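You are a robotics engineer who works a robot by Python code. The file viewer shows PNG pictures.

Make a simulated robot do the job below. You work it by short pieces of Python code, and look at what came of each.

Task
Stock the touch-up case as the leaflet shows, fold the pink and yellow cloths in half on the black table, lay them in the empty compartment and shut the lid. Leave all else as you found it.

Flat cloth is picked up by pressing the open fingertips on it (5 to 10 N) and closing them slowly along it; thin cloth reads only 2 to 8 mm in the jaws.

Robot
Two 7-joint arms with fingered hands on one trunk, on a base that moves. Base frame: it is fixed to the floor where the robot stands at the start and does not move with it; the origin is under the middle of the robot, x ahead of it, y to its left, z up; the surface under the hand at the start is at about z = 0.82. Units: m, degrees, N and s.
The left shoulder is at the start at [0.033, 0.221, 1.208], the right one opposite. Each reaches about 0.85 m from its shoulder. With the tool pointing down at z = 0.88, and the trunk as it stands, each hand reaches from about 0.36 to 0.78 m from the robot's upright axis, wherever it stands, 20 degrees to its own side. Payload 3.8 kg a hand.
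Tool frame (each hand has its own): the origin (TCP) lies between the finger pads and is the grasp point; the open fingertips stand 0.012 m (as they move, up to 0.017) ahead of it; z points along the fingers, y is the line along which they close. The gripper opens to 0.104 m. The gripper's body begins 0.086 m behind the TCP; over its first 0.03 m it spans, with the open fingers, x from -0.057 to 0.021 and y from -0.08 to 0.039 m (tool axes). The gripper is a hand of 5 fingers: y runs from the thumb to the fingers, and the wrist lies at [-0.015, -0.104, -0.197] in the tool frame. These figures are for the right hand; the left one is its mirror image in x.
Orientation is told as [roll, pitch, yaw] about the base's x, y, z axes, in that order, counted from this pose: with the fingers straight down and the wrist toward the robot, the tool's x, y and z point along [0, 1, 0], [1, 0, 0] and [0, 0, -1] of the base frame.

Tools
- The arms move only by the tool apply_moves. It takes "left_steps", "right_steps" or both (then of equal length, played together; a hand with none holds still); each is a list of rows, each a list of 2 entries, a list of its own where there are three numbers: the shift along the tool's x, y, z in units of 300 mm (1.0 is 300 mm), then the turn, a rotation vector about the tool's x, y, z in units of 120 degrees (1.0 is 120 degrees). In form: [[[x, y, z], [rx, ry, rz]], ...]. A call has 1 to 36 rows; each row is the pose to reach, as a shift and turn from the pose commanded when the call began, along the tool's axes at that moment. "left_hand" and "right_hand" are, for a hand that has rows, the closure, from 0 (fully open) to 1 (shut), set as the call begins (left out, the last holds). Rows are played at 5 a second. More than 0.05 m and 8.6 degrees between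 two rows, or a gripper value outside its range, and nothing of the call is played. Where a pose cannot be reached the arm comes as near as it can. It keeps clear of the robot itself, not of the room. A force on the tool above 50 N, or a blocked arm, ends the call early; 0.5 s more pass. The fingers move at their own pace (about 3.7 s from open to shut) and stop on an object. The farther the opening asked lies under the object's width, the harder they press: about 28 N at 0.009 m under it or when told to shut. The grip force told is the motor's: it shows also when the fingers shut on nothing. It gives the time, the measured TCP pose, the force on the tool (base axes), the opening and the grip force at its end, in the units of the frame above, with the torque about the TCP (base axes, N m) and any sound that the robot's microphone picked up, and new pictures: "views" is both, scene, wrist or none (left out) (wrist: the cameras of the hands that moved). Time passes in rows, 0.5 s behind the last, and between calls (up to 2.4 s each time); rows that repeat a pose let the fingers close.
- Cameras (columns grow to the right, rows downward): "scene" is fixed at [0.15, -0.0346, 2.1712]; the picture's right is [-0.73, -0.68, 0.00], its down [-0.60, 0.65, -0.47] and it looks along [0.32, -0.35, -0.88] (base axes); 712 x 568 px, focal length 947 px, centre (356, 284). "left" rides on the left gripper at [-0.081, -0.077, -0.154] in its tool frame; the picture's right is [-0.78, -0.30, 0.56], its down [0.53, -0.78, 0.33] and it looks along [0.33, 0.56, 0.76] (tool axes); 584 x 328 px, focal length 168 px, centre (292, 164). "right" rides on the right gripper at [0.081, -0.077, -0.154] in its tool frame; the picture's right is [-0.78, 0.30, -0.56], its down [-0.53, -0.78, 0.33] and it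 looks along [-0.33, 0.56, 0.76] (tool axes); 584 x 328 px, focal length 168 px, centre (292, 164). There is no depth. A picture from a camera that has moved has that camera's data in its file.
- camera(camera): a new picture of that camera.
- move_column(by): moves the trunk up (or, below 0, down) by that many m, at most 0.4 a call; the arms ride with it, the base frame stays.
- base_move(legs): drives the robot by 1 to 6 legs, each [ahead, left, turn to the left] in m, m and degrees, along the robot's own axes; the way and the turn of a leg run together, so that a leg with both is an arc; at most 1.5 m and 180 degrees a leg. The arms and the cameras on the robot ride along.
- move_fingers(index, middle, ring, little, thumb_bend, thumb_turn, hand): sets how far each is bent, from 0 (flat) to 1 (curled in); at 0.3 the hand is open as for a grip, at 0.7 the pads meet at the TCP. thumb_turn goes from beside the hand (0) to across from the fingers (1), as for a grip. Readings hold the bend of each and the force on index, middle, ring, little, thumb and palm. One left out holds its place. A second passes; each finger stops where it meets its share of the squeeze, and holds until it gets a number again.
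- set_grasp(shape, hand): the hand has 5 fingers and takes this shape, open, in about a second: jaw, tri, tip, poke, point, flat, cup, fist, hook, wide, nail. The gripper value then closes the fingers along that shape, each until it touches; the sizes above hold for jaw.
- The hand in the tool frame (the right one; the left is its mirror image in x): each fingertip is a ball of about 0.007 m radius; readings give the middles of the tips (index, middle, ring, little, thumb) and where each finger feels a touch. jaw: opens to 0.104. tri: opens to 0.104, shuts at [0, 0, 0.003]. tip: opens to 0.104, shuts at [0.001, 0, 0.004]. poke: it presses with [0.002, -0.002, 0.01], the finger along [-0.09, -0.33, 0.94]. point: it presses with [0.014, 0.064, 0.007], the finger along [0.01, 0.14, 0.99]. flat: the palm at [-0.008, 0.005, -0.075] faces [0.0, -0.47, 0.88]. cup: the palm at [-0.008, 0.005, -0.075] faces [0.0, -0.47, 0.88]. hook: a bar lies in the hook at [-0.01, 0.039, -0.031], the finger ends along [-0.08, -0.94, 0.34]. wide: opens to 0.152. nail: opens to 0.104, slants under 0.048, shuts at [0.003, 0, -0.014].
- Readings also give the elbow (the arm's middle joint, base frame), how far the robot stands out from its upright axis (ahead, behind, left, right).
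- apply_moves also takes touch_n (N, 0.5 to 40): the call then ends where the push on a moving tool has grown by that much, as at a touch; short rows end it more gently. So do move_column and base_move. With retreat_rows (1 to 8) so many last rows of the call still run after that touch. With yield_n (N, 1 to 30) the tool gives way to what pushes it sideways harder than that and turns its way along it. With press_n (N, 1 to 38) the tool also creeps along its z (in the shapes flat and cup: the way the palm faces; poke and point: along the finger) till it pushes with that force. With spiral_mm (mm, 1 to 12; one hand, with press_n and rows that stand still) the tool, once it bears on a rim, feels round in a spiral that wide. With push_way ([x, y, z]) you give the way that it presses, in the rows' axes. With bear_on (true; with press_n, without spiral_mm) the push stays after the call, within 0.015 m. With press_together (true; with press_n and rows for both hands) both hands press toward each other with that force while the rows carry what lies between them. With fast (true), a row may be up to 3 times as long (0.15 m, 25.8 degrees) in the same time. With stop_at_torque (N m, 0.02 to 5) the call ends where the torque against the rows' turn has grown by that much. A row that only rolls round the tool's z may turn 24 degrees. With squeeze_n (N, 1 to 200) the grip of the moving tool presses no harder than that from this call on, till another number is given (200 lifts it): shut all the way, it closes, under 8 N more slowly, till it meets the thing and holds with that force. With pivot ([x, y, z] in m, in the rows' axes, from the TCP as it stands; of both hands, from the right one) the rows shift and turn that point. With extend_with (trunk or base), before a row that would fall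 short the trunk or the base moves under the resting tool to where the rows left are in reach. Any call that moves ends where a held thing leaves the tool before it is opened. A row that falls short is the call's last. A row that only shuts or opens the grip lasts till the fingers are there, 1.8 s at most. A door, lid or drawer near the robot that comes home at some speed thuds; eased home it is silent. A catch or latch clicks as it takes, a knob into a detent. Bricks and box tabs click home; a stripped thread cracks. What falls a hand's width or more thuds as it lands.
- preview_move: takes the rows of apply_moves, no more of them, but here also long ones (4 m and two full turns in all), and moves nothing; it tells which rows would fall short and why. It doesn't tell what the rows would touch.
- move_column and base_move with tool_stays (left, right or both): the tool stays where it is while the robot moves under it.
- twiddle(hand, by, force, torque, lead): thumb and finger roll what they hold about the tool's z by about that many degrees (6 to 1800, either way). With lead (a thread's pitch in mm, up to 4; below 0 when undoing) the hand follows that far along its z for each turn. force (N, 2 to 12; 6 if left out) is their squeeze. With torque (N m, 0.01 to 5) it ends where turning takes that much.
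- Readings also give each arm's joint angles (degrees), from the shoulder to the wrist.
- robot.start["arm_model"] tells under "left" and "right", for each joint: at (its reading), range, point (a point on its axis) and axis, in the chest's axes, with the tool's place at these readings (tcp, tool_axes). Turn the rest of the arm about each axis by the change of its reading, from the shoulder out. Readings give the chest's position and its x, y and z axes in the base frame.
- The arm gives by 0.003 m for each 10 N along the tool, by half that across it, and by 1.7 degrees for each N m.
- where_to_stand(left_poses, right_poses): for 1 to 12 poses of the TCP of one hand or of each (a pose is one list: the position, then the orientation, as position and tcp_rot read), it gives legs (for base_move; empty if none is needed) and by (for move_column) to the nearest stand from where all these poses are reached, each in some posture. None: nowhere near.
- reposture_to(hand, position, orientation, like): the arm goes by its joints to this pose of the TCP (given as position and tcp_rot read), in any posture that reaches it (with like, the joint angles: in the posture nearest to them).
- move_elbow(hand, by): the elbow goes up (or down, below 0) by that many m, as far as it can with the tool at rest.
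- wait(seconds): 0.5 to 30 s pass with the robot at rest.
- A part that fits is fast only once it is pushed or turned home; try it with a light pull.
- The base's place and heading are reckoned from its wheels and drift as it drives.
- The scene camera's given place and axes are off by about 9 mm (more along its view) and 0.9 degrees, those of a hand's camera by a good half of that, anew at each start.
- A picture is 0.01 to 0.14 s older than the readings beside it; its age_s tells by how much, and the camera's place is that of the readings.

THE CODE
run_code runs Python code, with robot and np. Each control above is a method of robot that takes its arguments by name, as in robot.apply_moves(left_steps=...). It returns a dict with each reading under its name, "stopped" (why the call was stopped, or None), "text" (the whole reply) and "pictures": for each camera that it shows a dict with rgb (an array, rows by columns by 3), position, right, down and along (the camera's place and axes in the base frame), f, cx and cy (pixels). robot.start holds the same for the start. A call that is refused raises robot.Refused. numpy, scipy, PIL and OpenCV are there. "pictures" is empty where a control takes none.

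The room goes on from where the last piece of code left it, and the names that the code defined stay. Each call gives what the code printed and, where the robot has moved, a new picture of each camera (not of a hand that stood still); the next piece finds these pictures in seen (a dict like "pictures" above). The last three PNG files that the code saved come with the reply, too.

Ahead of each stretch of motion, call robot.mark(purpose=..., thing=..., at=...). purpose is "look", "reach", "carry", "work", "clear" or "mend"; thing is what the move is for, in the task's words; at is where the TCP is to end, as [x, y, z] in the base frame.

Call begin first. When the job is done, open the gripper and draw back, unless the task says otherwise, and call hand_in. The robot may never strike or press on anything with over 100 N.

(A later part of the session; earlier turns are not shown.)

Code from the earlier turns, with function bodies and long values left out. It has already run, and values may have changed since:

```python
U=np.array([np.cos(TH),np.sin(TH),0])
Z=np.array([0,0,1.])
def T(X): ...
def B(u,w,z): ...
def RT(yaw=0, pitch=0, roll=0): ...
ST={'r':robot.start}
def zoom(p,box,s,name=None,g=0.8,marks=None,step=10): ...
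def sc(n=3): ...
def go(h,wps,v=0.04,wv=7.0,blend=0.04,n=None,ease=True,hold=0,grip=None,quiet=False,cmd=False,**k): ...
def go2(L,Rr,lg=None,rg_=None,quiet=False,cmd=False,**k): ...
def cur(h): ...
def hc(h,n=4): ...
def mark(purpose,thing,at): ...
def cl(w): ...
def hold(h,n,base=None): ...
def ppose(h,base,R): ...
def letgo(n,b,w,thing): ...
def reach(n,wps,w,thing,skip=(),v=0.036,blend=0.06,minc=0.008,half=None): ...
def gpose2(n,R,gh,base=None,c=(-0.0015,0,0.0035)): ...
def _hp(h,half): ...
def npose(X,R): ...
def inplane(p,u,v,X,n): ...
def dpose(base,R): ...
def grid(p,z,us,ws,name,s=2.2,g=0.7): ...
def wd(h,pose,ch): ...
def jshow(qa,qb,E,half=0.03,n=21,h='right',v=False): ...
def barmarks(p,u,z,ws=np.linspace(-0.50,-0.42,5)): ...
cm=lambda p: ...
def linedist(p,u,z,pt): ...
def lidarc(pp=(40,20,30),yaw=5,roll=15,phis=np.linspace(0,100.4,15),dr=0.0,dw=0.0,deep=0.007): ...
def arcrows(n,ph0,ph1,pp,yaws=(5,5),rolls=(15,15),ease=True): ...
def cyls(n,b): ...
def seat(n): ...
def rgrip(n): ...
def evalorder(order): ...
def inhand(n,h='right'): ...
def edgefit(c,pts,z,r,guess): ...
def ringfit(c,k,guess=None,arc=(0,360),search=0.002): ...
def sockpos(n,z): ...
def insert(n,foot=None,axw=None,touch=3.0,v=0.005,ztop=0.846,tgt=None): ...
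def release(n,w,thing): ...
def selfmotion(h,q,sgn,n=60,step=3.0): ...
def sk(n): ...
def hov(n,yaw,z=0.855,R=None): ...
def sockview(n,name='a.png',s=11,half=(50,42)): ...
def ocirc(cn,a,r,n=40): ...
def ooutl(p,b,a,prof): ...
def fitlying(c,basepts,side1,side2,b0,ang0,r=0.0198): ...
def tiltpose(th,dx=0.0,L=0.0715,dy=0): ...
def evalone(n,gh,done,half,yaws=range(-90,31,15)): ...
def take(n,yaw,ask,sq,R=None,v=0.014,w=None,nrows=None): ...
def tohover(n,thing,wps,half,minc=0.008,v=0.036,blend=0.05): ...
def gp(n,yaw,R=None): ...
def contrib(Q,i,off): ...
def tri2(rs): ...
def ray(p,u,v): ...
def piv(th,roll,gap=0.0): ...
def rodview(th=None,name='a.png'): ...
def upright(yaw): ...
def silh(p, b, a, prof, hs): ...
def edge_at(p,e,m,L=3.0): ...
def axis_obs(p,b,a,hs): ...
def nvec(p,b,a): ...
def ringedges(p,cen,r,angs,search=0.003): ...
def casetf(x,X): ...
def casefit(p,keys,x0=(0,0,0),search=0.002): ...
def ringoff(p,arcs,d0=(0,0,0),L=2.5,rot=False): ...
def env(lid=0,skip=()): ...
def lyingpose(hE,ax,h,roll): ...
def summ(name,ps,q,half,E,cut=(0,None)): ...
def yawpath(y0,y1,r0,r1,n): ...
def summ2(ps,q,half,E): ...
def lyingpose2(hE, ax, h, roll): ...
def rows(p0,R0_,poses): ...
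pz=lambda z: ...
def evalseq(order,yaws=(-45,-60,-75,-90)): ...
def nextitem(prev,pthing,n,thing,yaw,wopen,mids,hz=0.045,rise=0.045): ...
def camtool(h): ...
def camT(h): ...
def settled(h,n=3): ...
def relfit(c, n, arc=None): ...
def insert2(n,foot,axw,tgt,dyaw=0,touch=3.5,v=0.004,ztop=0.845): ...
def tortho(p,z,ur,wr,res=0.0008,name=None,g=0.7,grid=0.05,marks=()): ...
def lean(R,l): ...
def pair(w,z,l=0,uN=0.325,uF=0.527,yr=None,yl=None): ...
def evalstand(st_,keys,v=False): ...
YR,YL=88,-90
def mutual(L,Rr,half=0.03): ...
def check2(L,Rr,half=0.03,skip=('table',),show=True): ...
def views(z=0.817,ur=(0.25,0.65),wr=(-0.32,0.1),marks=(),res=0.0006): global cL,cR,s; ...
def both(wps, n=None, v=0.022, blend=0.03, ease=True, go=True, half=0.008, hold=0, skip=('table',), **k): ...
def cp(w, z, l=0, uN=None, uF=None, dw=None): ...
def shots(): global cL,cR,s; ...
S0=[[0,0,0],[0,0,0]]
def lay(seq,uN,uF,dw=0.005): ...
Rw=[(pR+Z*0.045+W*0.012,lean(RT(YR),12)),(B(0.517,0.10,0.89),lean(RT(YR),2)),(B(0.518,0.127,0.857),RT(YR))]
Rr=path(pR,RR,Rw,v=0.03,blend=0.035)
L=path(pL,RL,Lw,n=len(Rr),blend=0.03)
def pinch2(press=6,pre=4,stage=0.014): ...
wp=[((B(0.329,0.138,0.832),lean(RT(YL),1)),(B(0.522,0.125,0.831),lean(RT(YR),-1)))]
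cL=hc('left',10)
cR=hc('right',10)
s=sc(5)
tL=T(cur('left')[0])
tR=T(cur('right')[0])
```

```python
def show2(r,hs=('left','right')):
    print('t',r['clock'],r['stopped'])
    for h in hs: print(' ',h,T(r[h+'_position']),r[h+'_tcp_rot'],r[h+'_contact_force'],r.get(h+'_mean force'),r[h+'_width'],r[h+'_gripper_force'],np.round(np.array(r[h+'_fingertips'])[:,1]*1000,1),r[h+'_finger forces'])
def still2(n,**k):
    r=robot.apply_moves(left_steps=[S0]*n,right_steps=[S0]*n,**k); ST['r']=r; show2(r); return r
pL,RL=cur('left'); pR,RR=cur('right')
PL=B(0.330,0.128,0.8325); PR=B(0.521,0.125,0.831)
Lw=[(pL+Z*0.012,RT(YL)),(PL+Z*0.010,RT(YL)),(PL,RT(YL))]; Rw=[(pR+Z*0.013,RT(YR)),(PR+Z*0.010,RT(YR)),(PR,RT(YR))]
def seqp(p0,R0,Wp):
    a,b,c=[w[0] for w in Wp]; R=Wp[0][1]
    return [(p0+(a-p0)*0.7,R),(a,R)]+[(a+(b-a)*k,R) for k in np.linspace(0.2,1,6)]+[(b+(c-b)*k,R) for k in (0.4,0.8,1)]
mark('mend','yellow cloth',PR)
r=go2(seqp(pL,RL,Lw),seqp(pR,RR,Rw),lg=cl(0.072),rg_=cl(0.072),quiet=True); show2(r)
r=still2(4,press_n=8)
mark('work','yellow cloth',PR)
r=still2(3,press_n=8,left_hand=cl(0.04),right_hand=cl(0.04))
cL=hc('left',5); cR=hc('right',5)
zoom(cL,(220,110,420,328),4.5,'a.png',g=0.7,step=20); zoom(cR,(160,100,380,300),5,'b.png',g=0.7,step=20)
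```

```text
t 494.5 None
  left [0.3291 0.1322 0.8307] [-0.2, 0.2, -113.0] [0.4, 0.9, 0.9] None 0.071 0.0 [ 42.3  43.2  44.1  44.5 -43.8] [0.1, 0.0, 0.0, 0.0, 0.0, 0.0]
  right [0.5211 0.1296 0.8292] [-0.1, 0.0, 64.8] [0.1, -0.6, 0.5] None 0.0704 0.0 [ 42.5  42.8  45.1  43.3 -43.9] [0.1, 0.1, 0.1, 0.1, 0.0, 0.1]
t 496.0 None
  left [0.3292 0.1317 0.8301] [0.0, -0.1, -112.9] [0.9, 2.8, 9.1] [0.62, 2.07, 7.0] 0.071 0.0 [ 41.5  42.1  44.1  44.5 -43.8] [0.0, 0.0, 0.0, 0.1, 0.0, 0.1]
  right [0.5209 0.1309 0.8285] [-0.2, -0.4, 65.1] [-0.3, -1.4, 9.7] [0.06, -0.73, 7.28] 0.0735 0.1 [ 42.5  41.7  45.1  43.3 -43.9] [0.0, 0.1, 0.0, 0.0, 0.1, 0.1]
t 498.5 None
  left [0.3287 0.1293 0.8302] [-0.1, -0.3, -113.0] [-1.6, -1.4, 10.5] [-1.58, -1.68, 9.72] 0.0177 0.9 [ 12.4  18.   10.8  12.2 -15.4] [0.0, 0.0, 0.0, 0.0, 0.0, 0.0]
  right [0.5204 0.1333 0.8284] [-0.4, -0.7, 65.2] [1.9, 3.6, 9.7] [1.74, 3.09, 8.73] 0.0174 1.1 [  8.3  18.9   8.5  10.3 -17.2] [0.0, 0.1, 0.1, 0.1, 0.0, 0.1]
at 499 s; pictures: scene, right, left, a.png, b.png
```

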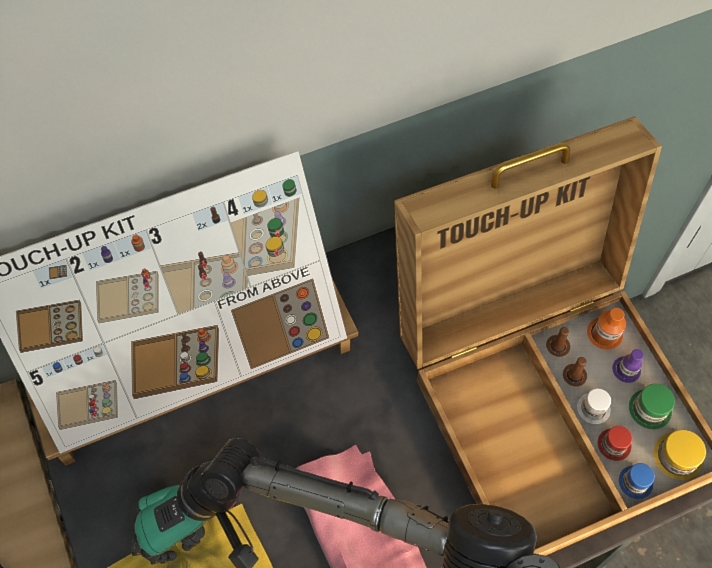

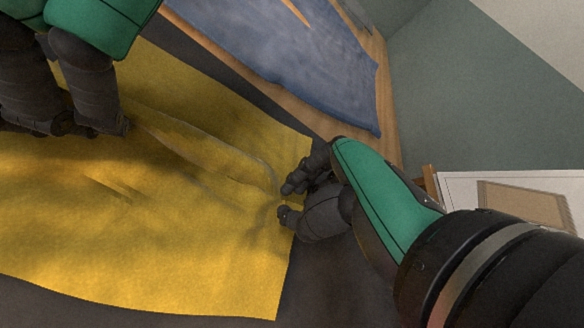

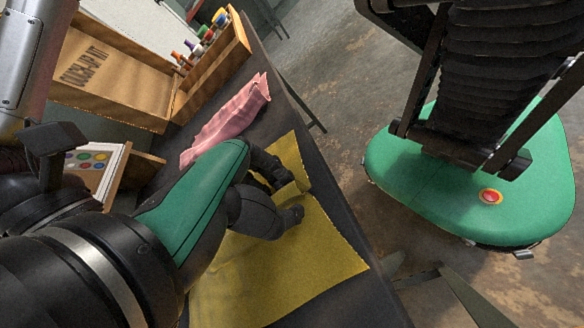

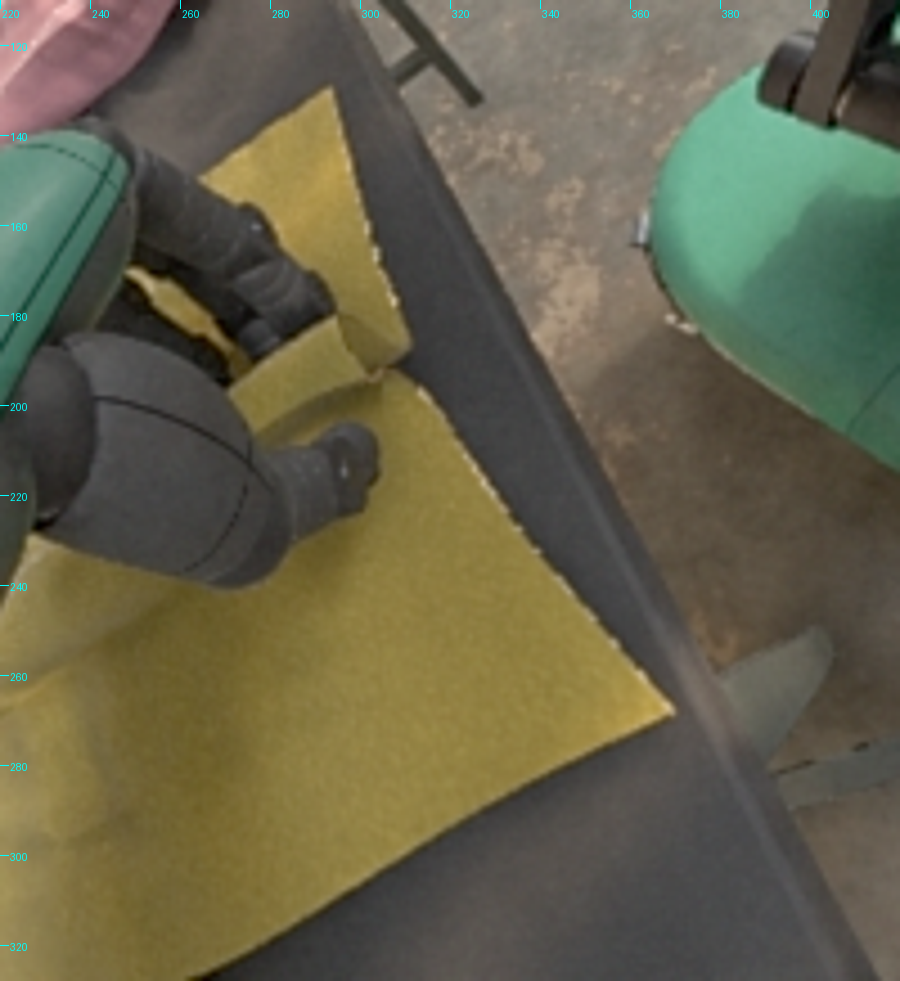

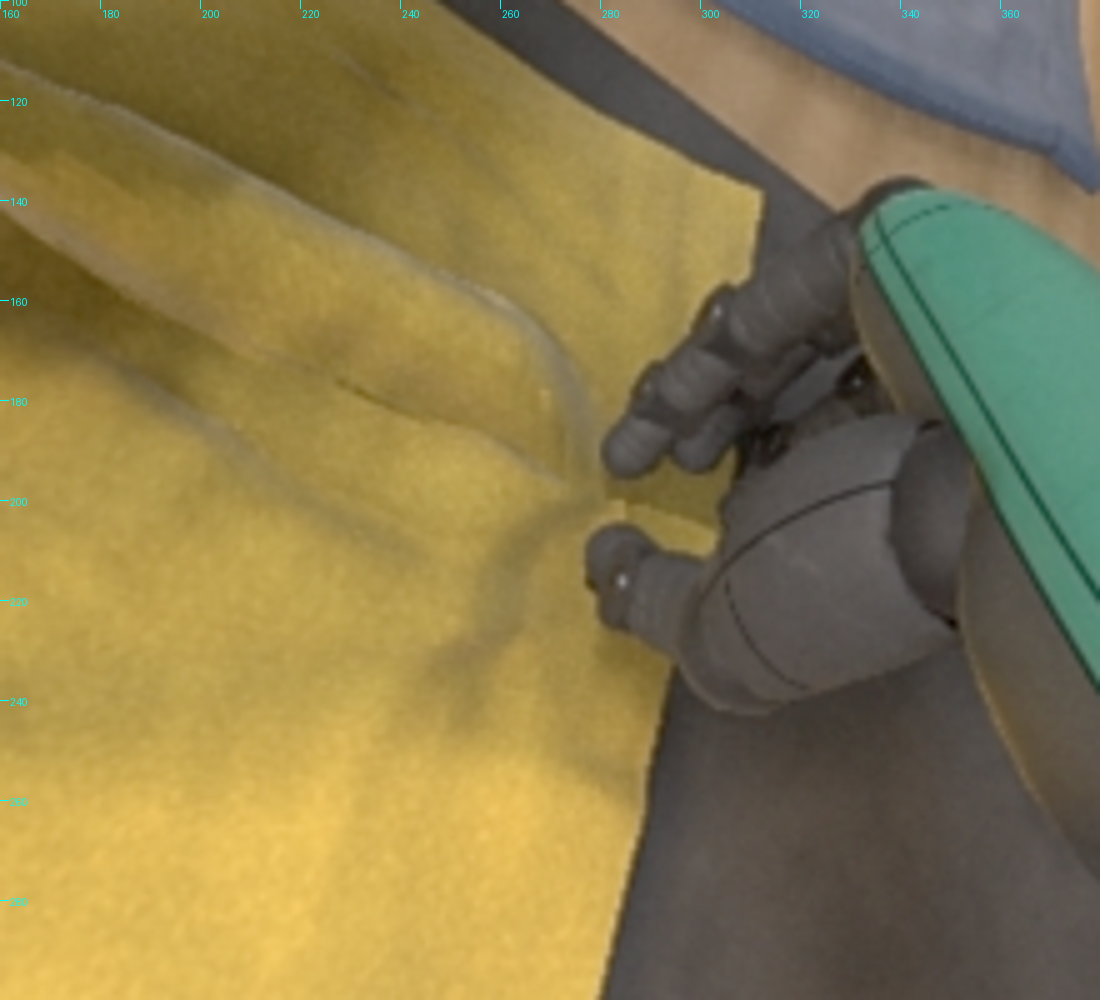

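```python
cL=hc('left',10); cR=hc('right',14); s=sc(8)
tL=T(cur('left')[0]); tR=T(cur('right')[0])
tortho(cR,0.817,(0.28,0.60),(-0.02,0.28),0.00035,'a.png',marks=[tR[:2]],g=0.9)
zoom(cR,(255,165,325,235),14,'b.png',g=0.8,step=10)
tortho(s,0.817,(0.45,0.60),(-0.02,0.28),0.0003,'c.png');
print(ST['r']['right_fingertips'],ST['r']['left_fingertips'],ST['r']['right_bend'],ST['r']['left_bend'])
```

```text
[[0.0058, 0.0083, 0.0038], [-0.011, 0.0189, 0.0035], [-0.0276, 0.0085, 0.0011], [-0.0421, 0.0103, -0.0118], [-0.0011, -0.0172, 0.0017]] [[-0.0058, 0.0124, 0.0039], [0.0108, 0.018, 0.0029], [0.0285, 0.0108, 0.0009], [0.0431, 0.0122, -0.012], [0.0005, -0.0154, 0.0018]] [0.7, 0.61, 0.69, 0.7, 0.62, 1.0] [0.67, 0.62, 0.68, 0.68, 0.64, 1.0]
at 499 s; pictures: a.png, b.png, c.png
```

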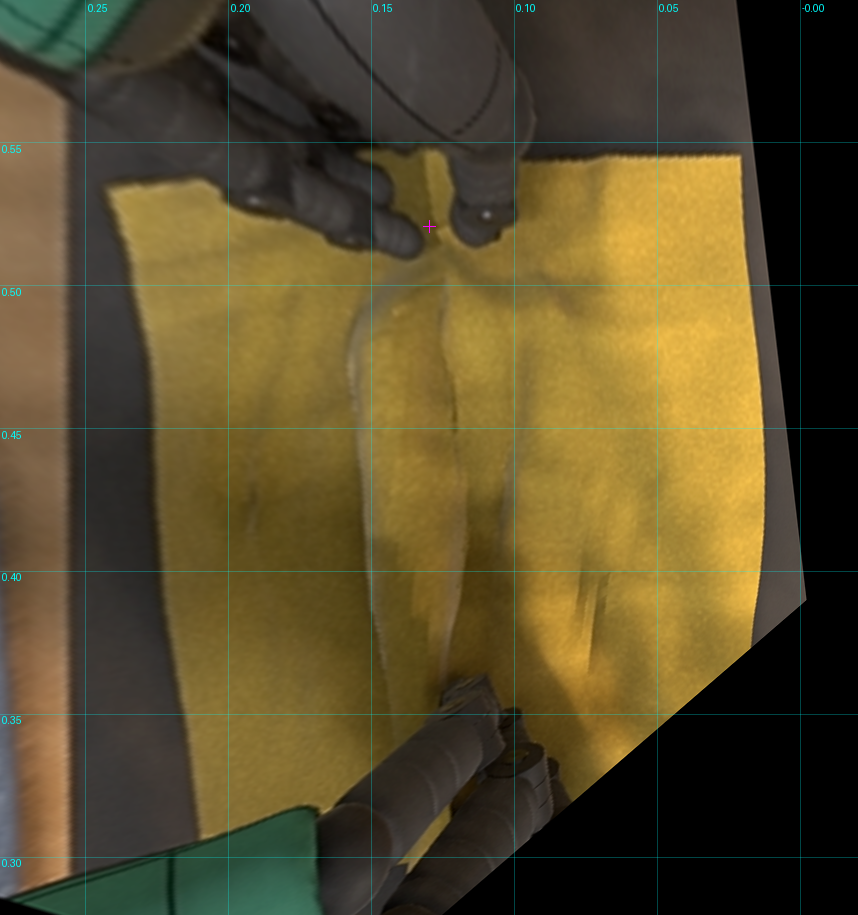

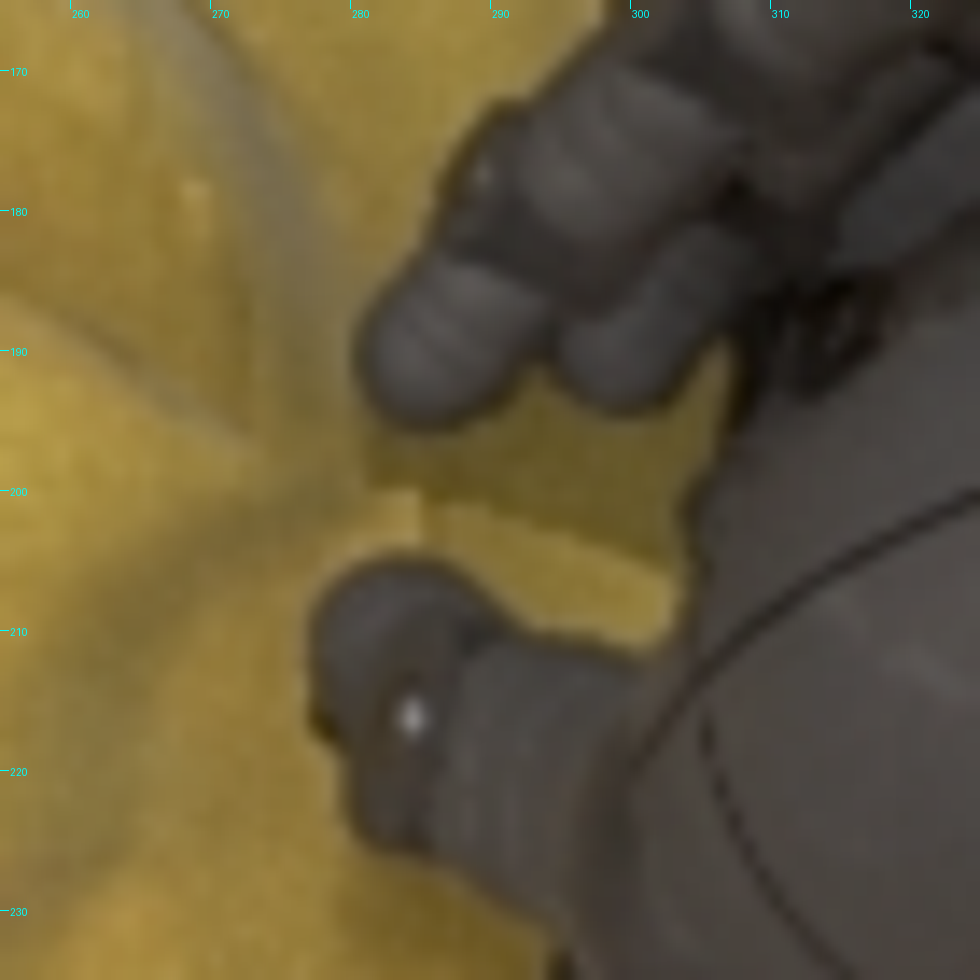

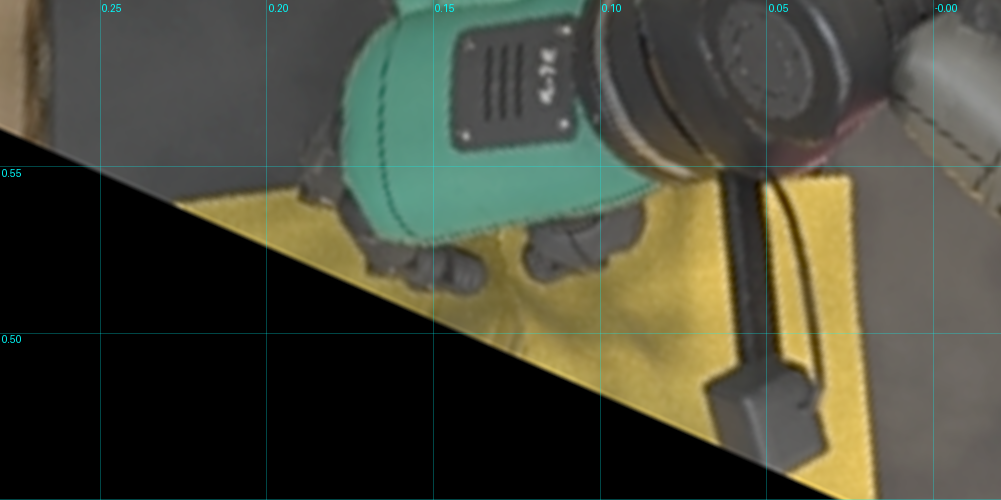

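```python
def still1(h,n,**k):
    r=robot.apply_moves(**{h+'_steps':[S0]*n},**k); ST['r']=r; show2(r,(h,)); return r
r=still1('left',3,press_n=4.5,left_hand=cl(0.012))
tp=np.array(r['left_fingertips'])
if abs(tp[0,1]-tp[1,1])<0.005:
    r=still1('left',2,press_n=4.5,left_hand=1.0)
    p,R=cur('left')
    r=go('left',[(p+Z*0.05+U*0.008,R)],v=0.012,quiet=True); show2(r)
cL=hc('left',5); cR=hc('right',8)
zoom(cL,(220,110,420,328),4.5,'a.png',g=0.7,step=20); zoom(cR,(160,100,380,300),5,'b.png',g=0.7,step=20)
```

```text
t 500.0 None
  left [0.3285 0.1301 0.8307] [-0.1, -0.1, -113.0] [-0.4, -1.8, 3.9] [-0.27, -1.84, 4.85] 0.0087 1.5 [ 8.  11.3  6.3  8.6 -8.6] [0.1, 0.0, 0.0, 0.0, 0.1, 0.1]
t 501.2 None
  left [0.329  0.1305 0.831 ] [-0.1, -0.1, -113.0] [0.3, -1.8, 5.1] [0.41, -1.69, 4.78] 0.0019 28.3 [ 7.4  8.   4.   5.4 -6.3] [0.0, 0.0, 0.0, 0.0, 0.0, 0.0]
t 503.0 None
  left [0.3368 0.1325 0.8784] [-0.2, 0.2, -113.0] [1.8, 0.0, -1.0] None 0.0 28.0 [ 7.4  6.7  1.8  2.2 -5.5] [0.1, 0.1, 0.0, 0.0, 0.1, 0.0]
  right [0.5205 0.1337 0.8285] [-0.3, -0.7, 65.2] [0.0, 3.9, 10.9] None 0.0167 0.5 [  6.7  17.9   7.1   9.3 -17.2] [0.1, 0.0, 0.0, 0.0, 0.0, 0.1]
at 503 s; pictures: scene, left, a.png, b.png
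```

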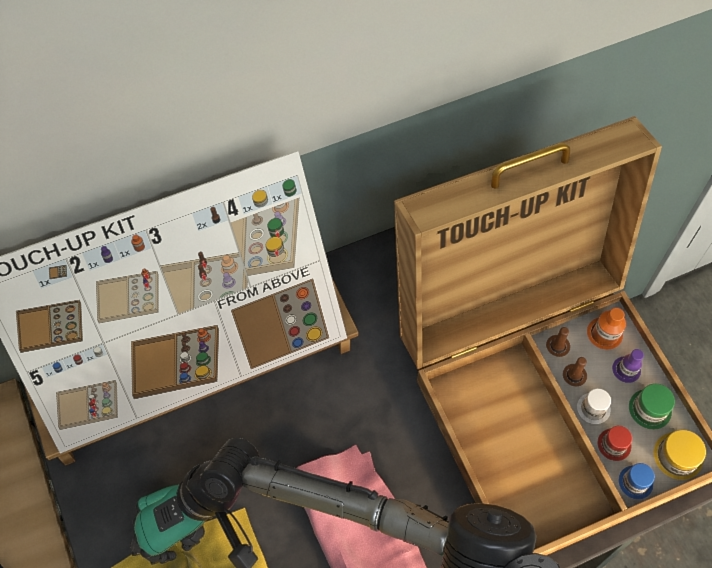

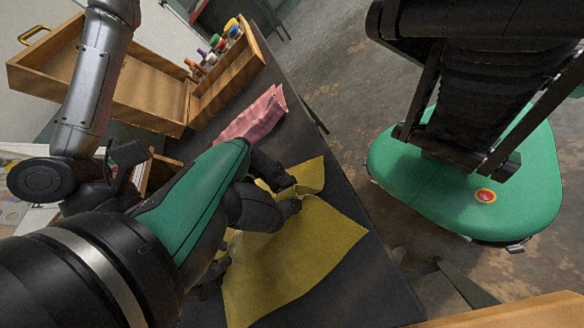

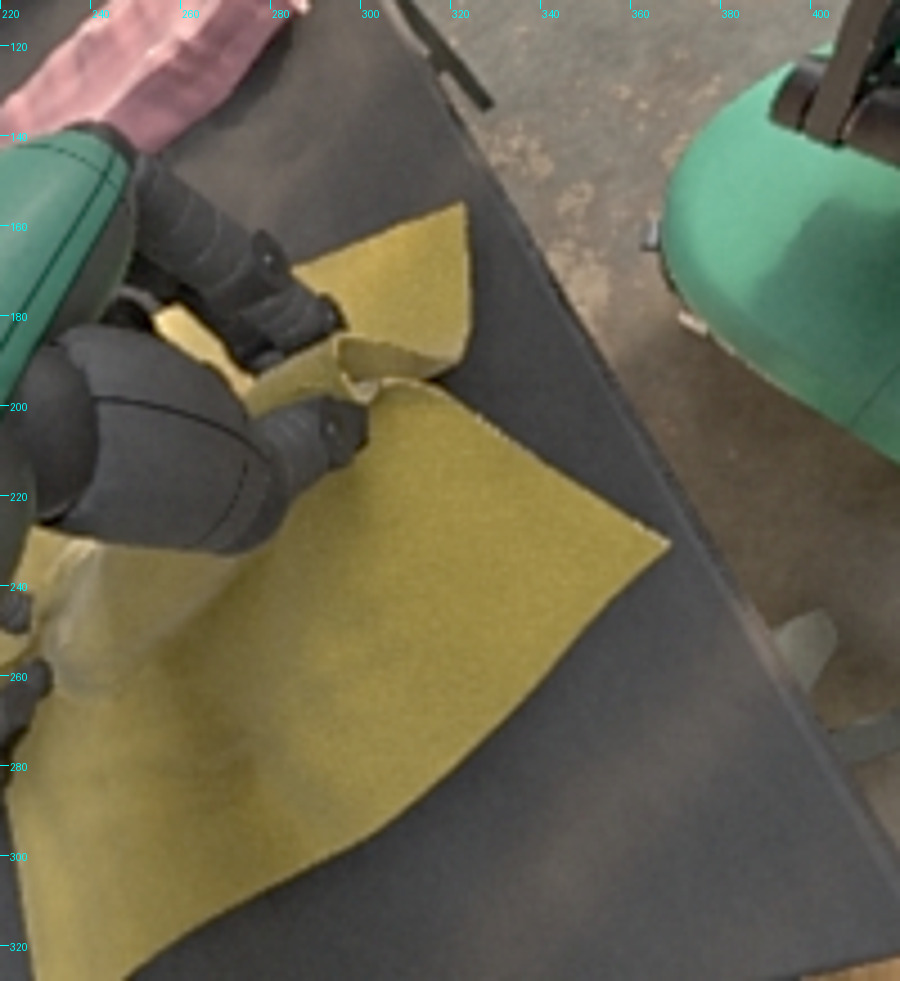

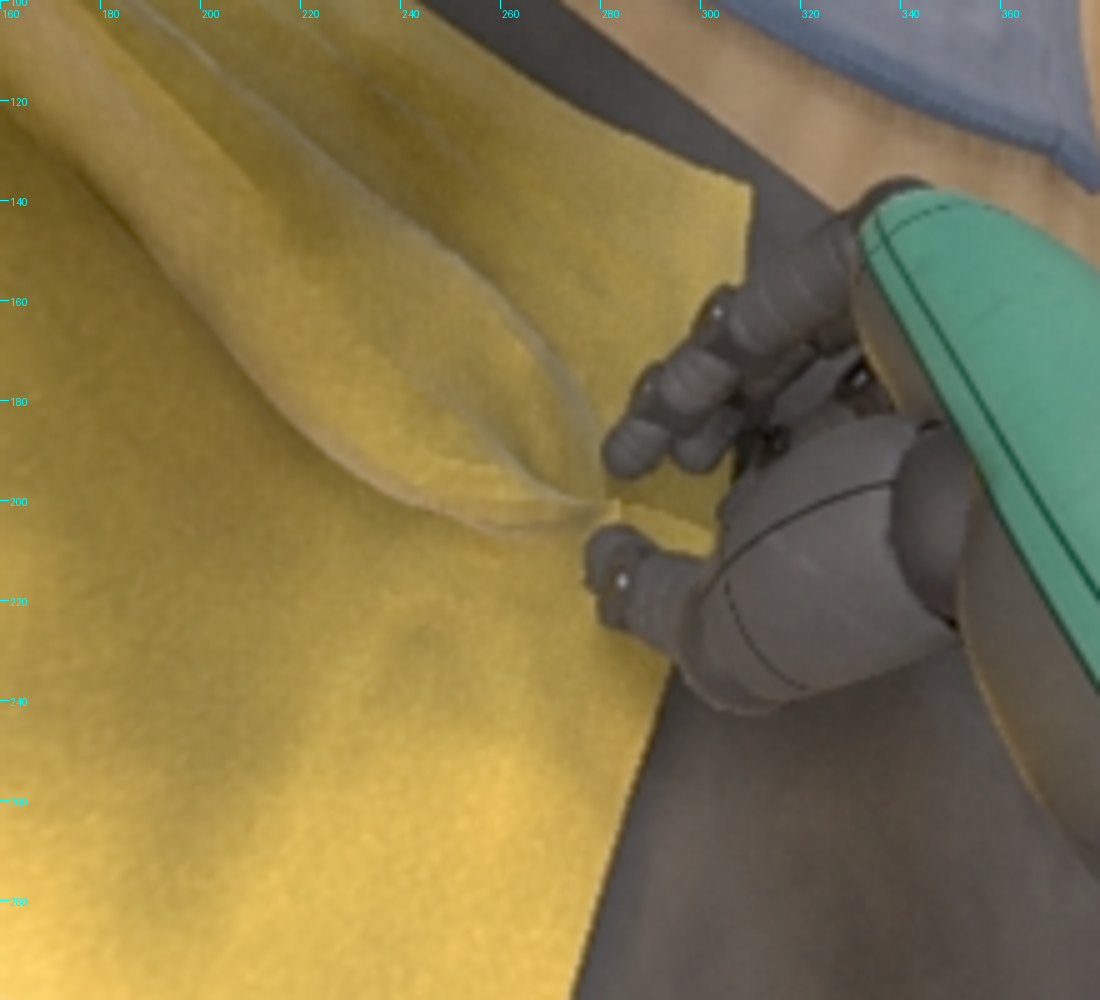

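```python
p,R=cur('right')
mark('mend','yellow cloth',B(0.513,0.128,0.852))
ps=[(p+Z*0.009,R),(p+Z*0.018,RT(YR))]+[(B(0.52-0.007*k,0.129,0.848+0.004*k),RT(YR)) for k in np.linspace(0.25,1,4)]
r=robot.apply_moves(right_steps=rows(p,R,ps),right_hand=cl(0.058)); ST['r']=r; show2(r)
cL=hc('left',6); cR=hc('right',10); s=sc(6)
tR=T(cur('right')[0])
zoom(cR,(160,100,380,300),5,'a.png',g=0.7,step=20)
tortho(cR,0.817,(0.36,0.60),(-0.02,0.28),0.00035,'b.png',marks=[tR[:2]],g=0.9)
zoom(cL,(190,200,330,328),7,'c.png',g=0.7,step=20)
```

```text
t 504.5 None
  left [0.3372 0.1323 0.8782] [-0.2, 0.2, -113.0] [0.4, 0.6, -0.2] None 0.0 27.5 [ 7.4  6.7  0.9  2.2 -5.5] [0.0, 0.0, 0.0, 0.0, 0.0, 0.0]
  right [0.5125 0.1283 0.8451] [0.3, 0.7, 64.9] [0.2, -0.3, 0.0] None 0.057 0.2 [ 36.   35.1  35.7  39.6 -37. ] [0.0, 0.0, 0.1, 0.0, 0.0, 0.0]
at 505 s; pictures: scene, right, a.png, b.png, c.png
```

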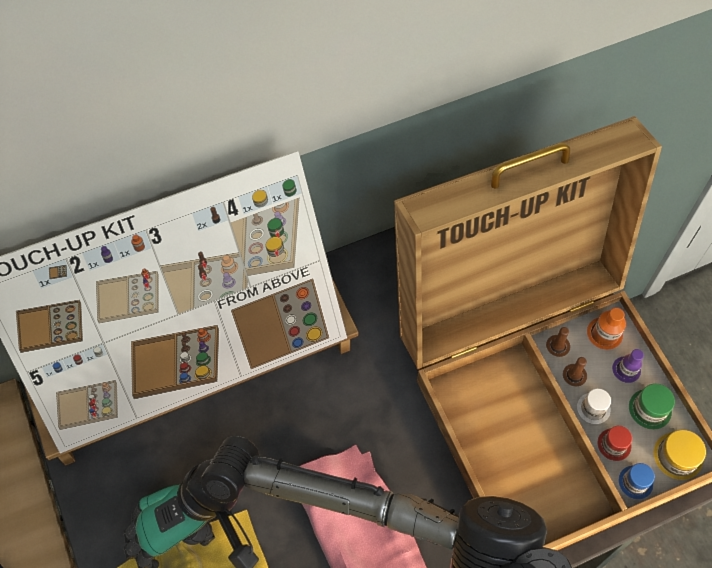

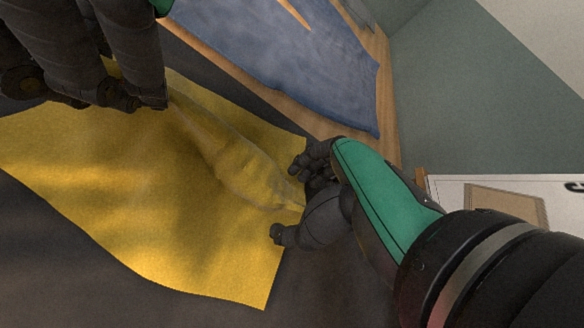

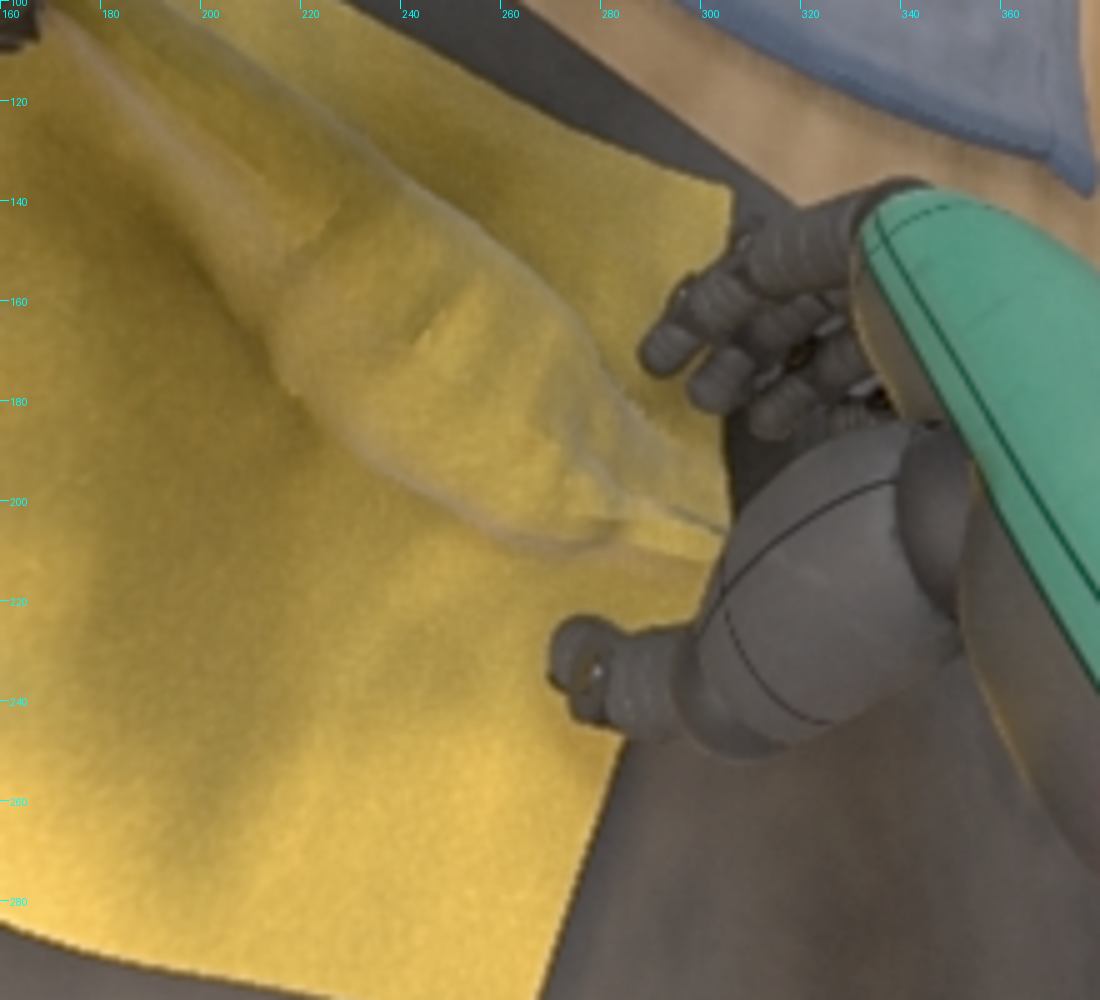

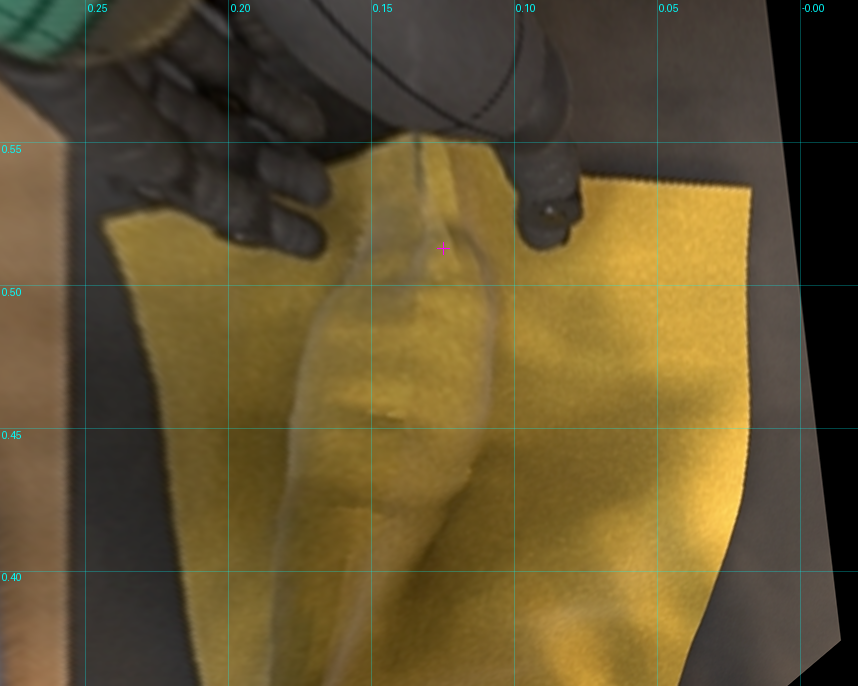

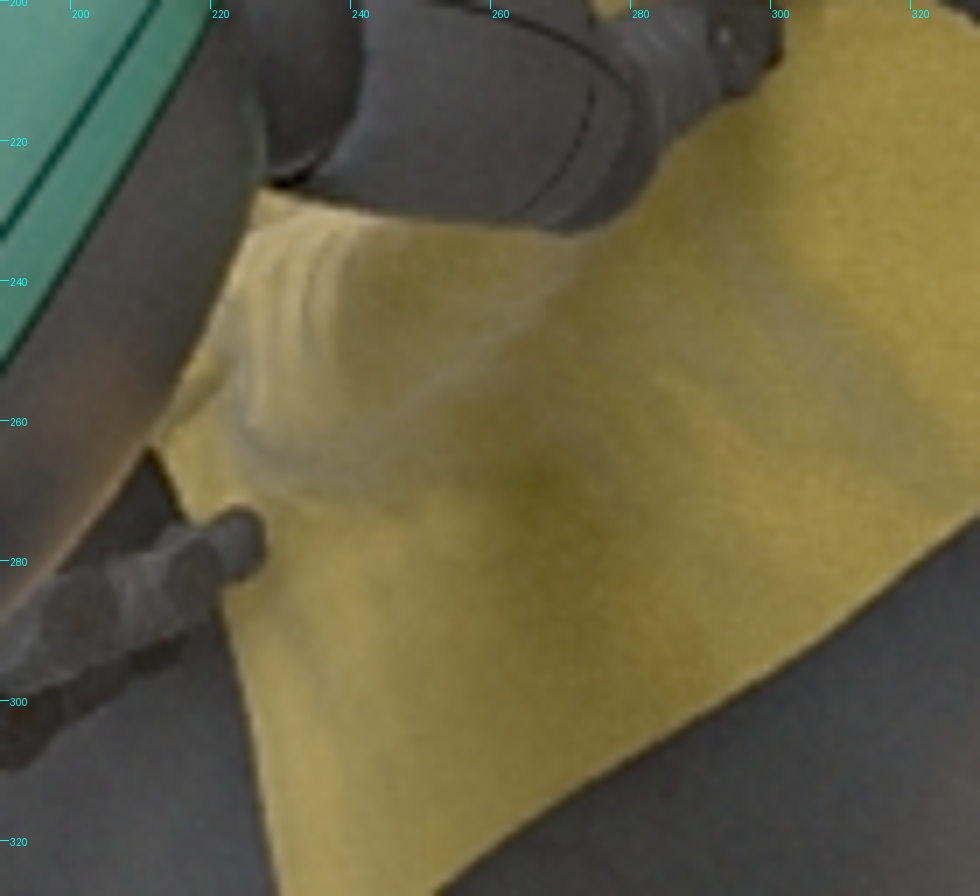

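```python
Pp=B(0.505,0.129,0.8315)
mark('work','yellow cloth',Pp)
r=go('right',[(Pp,RT(YR))],n=3,quiet=True); show2(r,('right',))
r=still1('right',3,press_n=5.5)
r=still1('right',3,press_n=5.5,right_hand=cl(0.014))
cR=hc('right',8); zoom(cR,(220,140,350,260),8,'a.png',g=0.7,step=20)
```

```text
t 505.6 None
  right [0.504  0.1326 0.8322] [0.1, 0.1, 64.9] [0.6, -0.4, 0.0] None 0.057 0.2 [ 36.   35.1  35.7  39.6 -37. ] [0.0, 0.0, 0.0, 0.0, 0.0, 0.1]
t 506.4 None
  right [0.5045 0.1334 0.8286] [0.0, -0.1, 64.9] [-0.3, -0.4, 4.6] [-0.06, -0.36, 1.69] 0.057 0.0 [ 36.   33.8  35.7  39.6 -37. ] [0.0, 0.0, 0.0, 0.1, 0.0, 0.1]
t 508.5 None
  right [0.5054 0.1337 0.8279] [0.0, -0.1, 64.8] [1.8, 0.5, 5.6] [1.1, -0.21, 4.71] 0.0109 3.1 [11.   9.4  7.2  9.1 -5.4] [0.0, 0.1, 0.0, 0.1, 0.0, 0.0]
at 509 s; pictures: scene, right, a.png
```

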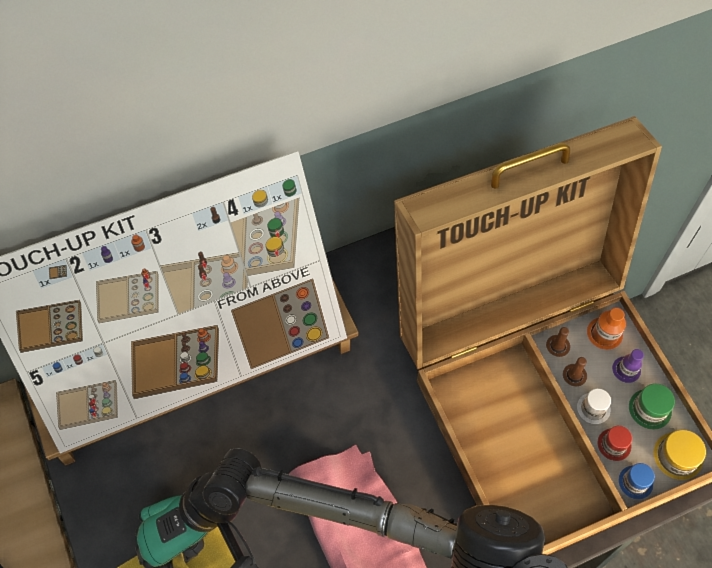

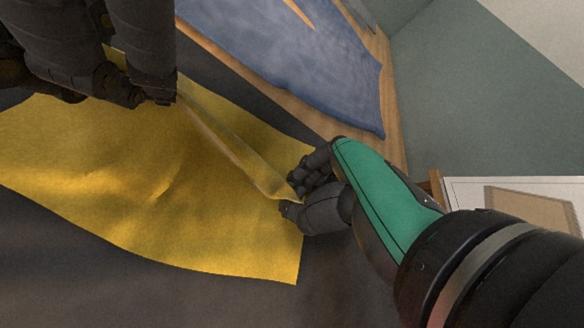

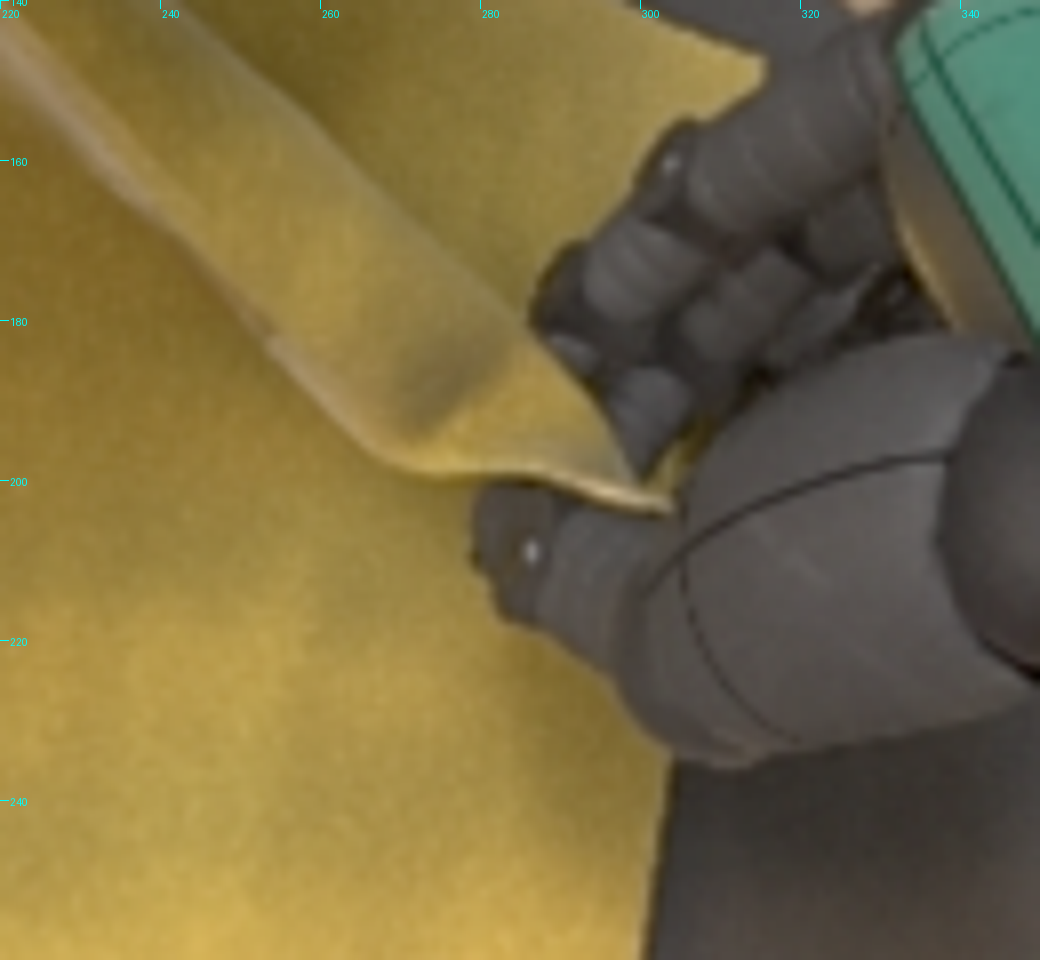

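```python
r=still1('right',2,press_n=4.5,right_hand=1.0)
w1=((B(0.335,0.129,0.895),RT(YL)),(B(0.510,0.129,0.868),RT(YR)))
w2=cp(0.118,0.945,0,0.332,0.515,0.004); w3=cp(0.025,0.955,3,0.332,0.516,0.004)
mark('work','yellow cloth',w3[1][0])
r=both([w1,w2,w3],v=0.015,blend=0.035,quiet=True); show2(r)
cL=hc('left',5); cR=hc('right',5); s=sc()
zoom(cL,(160,100,440,328),4,'a.png',g=0.65,step=20); zoom(cR,(40,20,360,300),3.6,'b.png',g=0.7,step=20)
```

```text
t 510.0 None
  right [0.5056 0.1337 0.8287] [0.0, -0.1, 64.8] [2.3, 0.1, 5.0] [2.63, 0.37, 4.82] 0.0015 28.1 [ 7.9  7.6  3.1  4.7 -5.5] [0.1, 0.0, 0.0, 0.1, 0.0, 0.0]
left 17 [('leaflet', (0.29, 0, 38)), ('shelf', (0.292, 0, 38)), ('cF', (0.296, 16, 3))] q [ 59.  20. -81.  95. -91.  60. 132.] marg 40.0 err 0.0002
right 17 [('leaflet', (0.116, 2, 38)), ('shelf', (0.118, 2, 38)), ('cF', (0.183, 0, 49))] q [ 35.  43. -36.  91.  74. -70. -41.] marg 45.0 err 0.0003
['every row is in reach'] mutual (0.048, 0) step 0.4 deg 0.016 m
t 514.2 None
  left [0.3331 0.0305 0.9572] [0.2, -3.0, -113.2] [5.4, -2.0, 0.1] None 0.0 28.0 [ 7.4  7.2  1.5  2.2 -5.5] [0.0, 0.1, 0.1, 0.1, 0.0, 0.0]
  right [0.5127 0.0261 0.951 ] [0.0, 3.1, 65.5] [-5.0, 2.2, -0.2] None 0.0 28.2 [ 9.1  5.9  0.9  1.9 -4. ] [0.0, 0.1, 0.1, 0.0, 0.1, 0.0]
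at 515 s; pictures: scene, right, left, a.png, b.png
```

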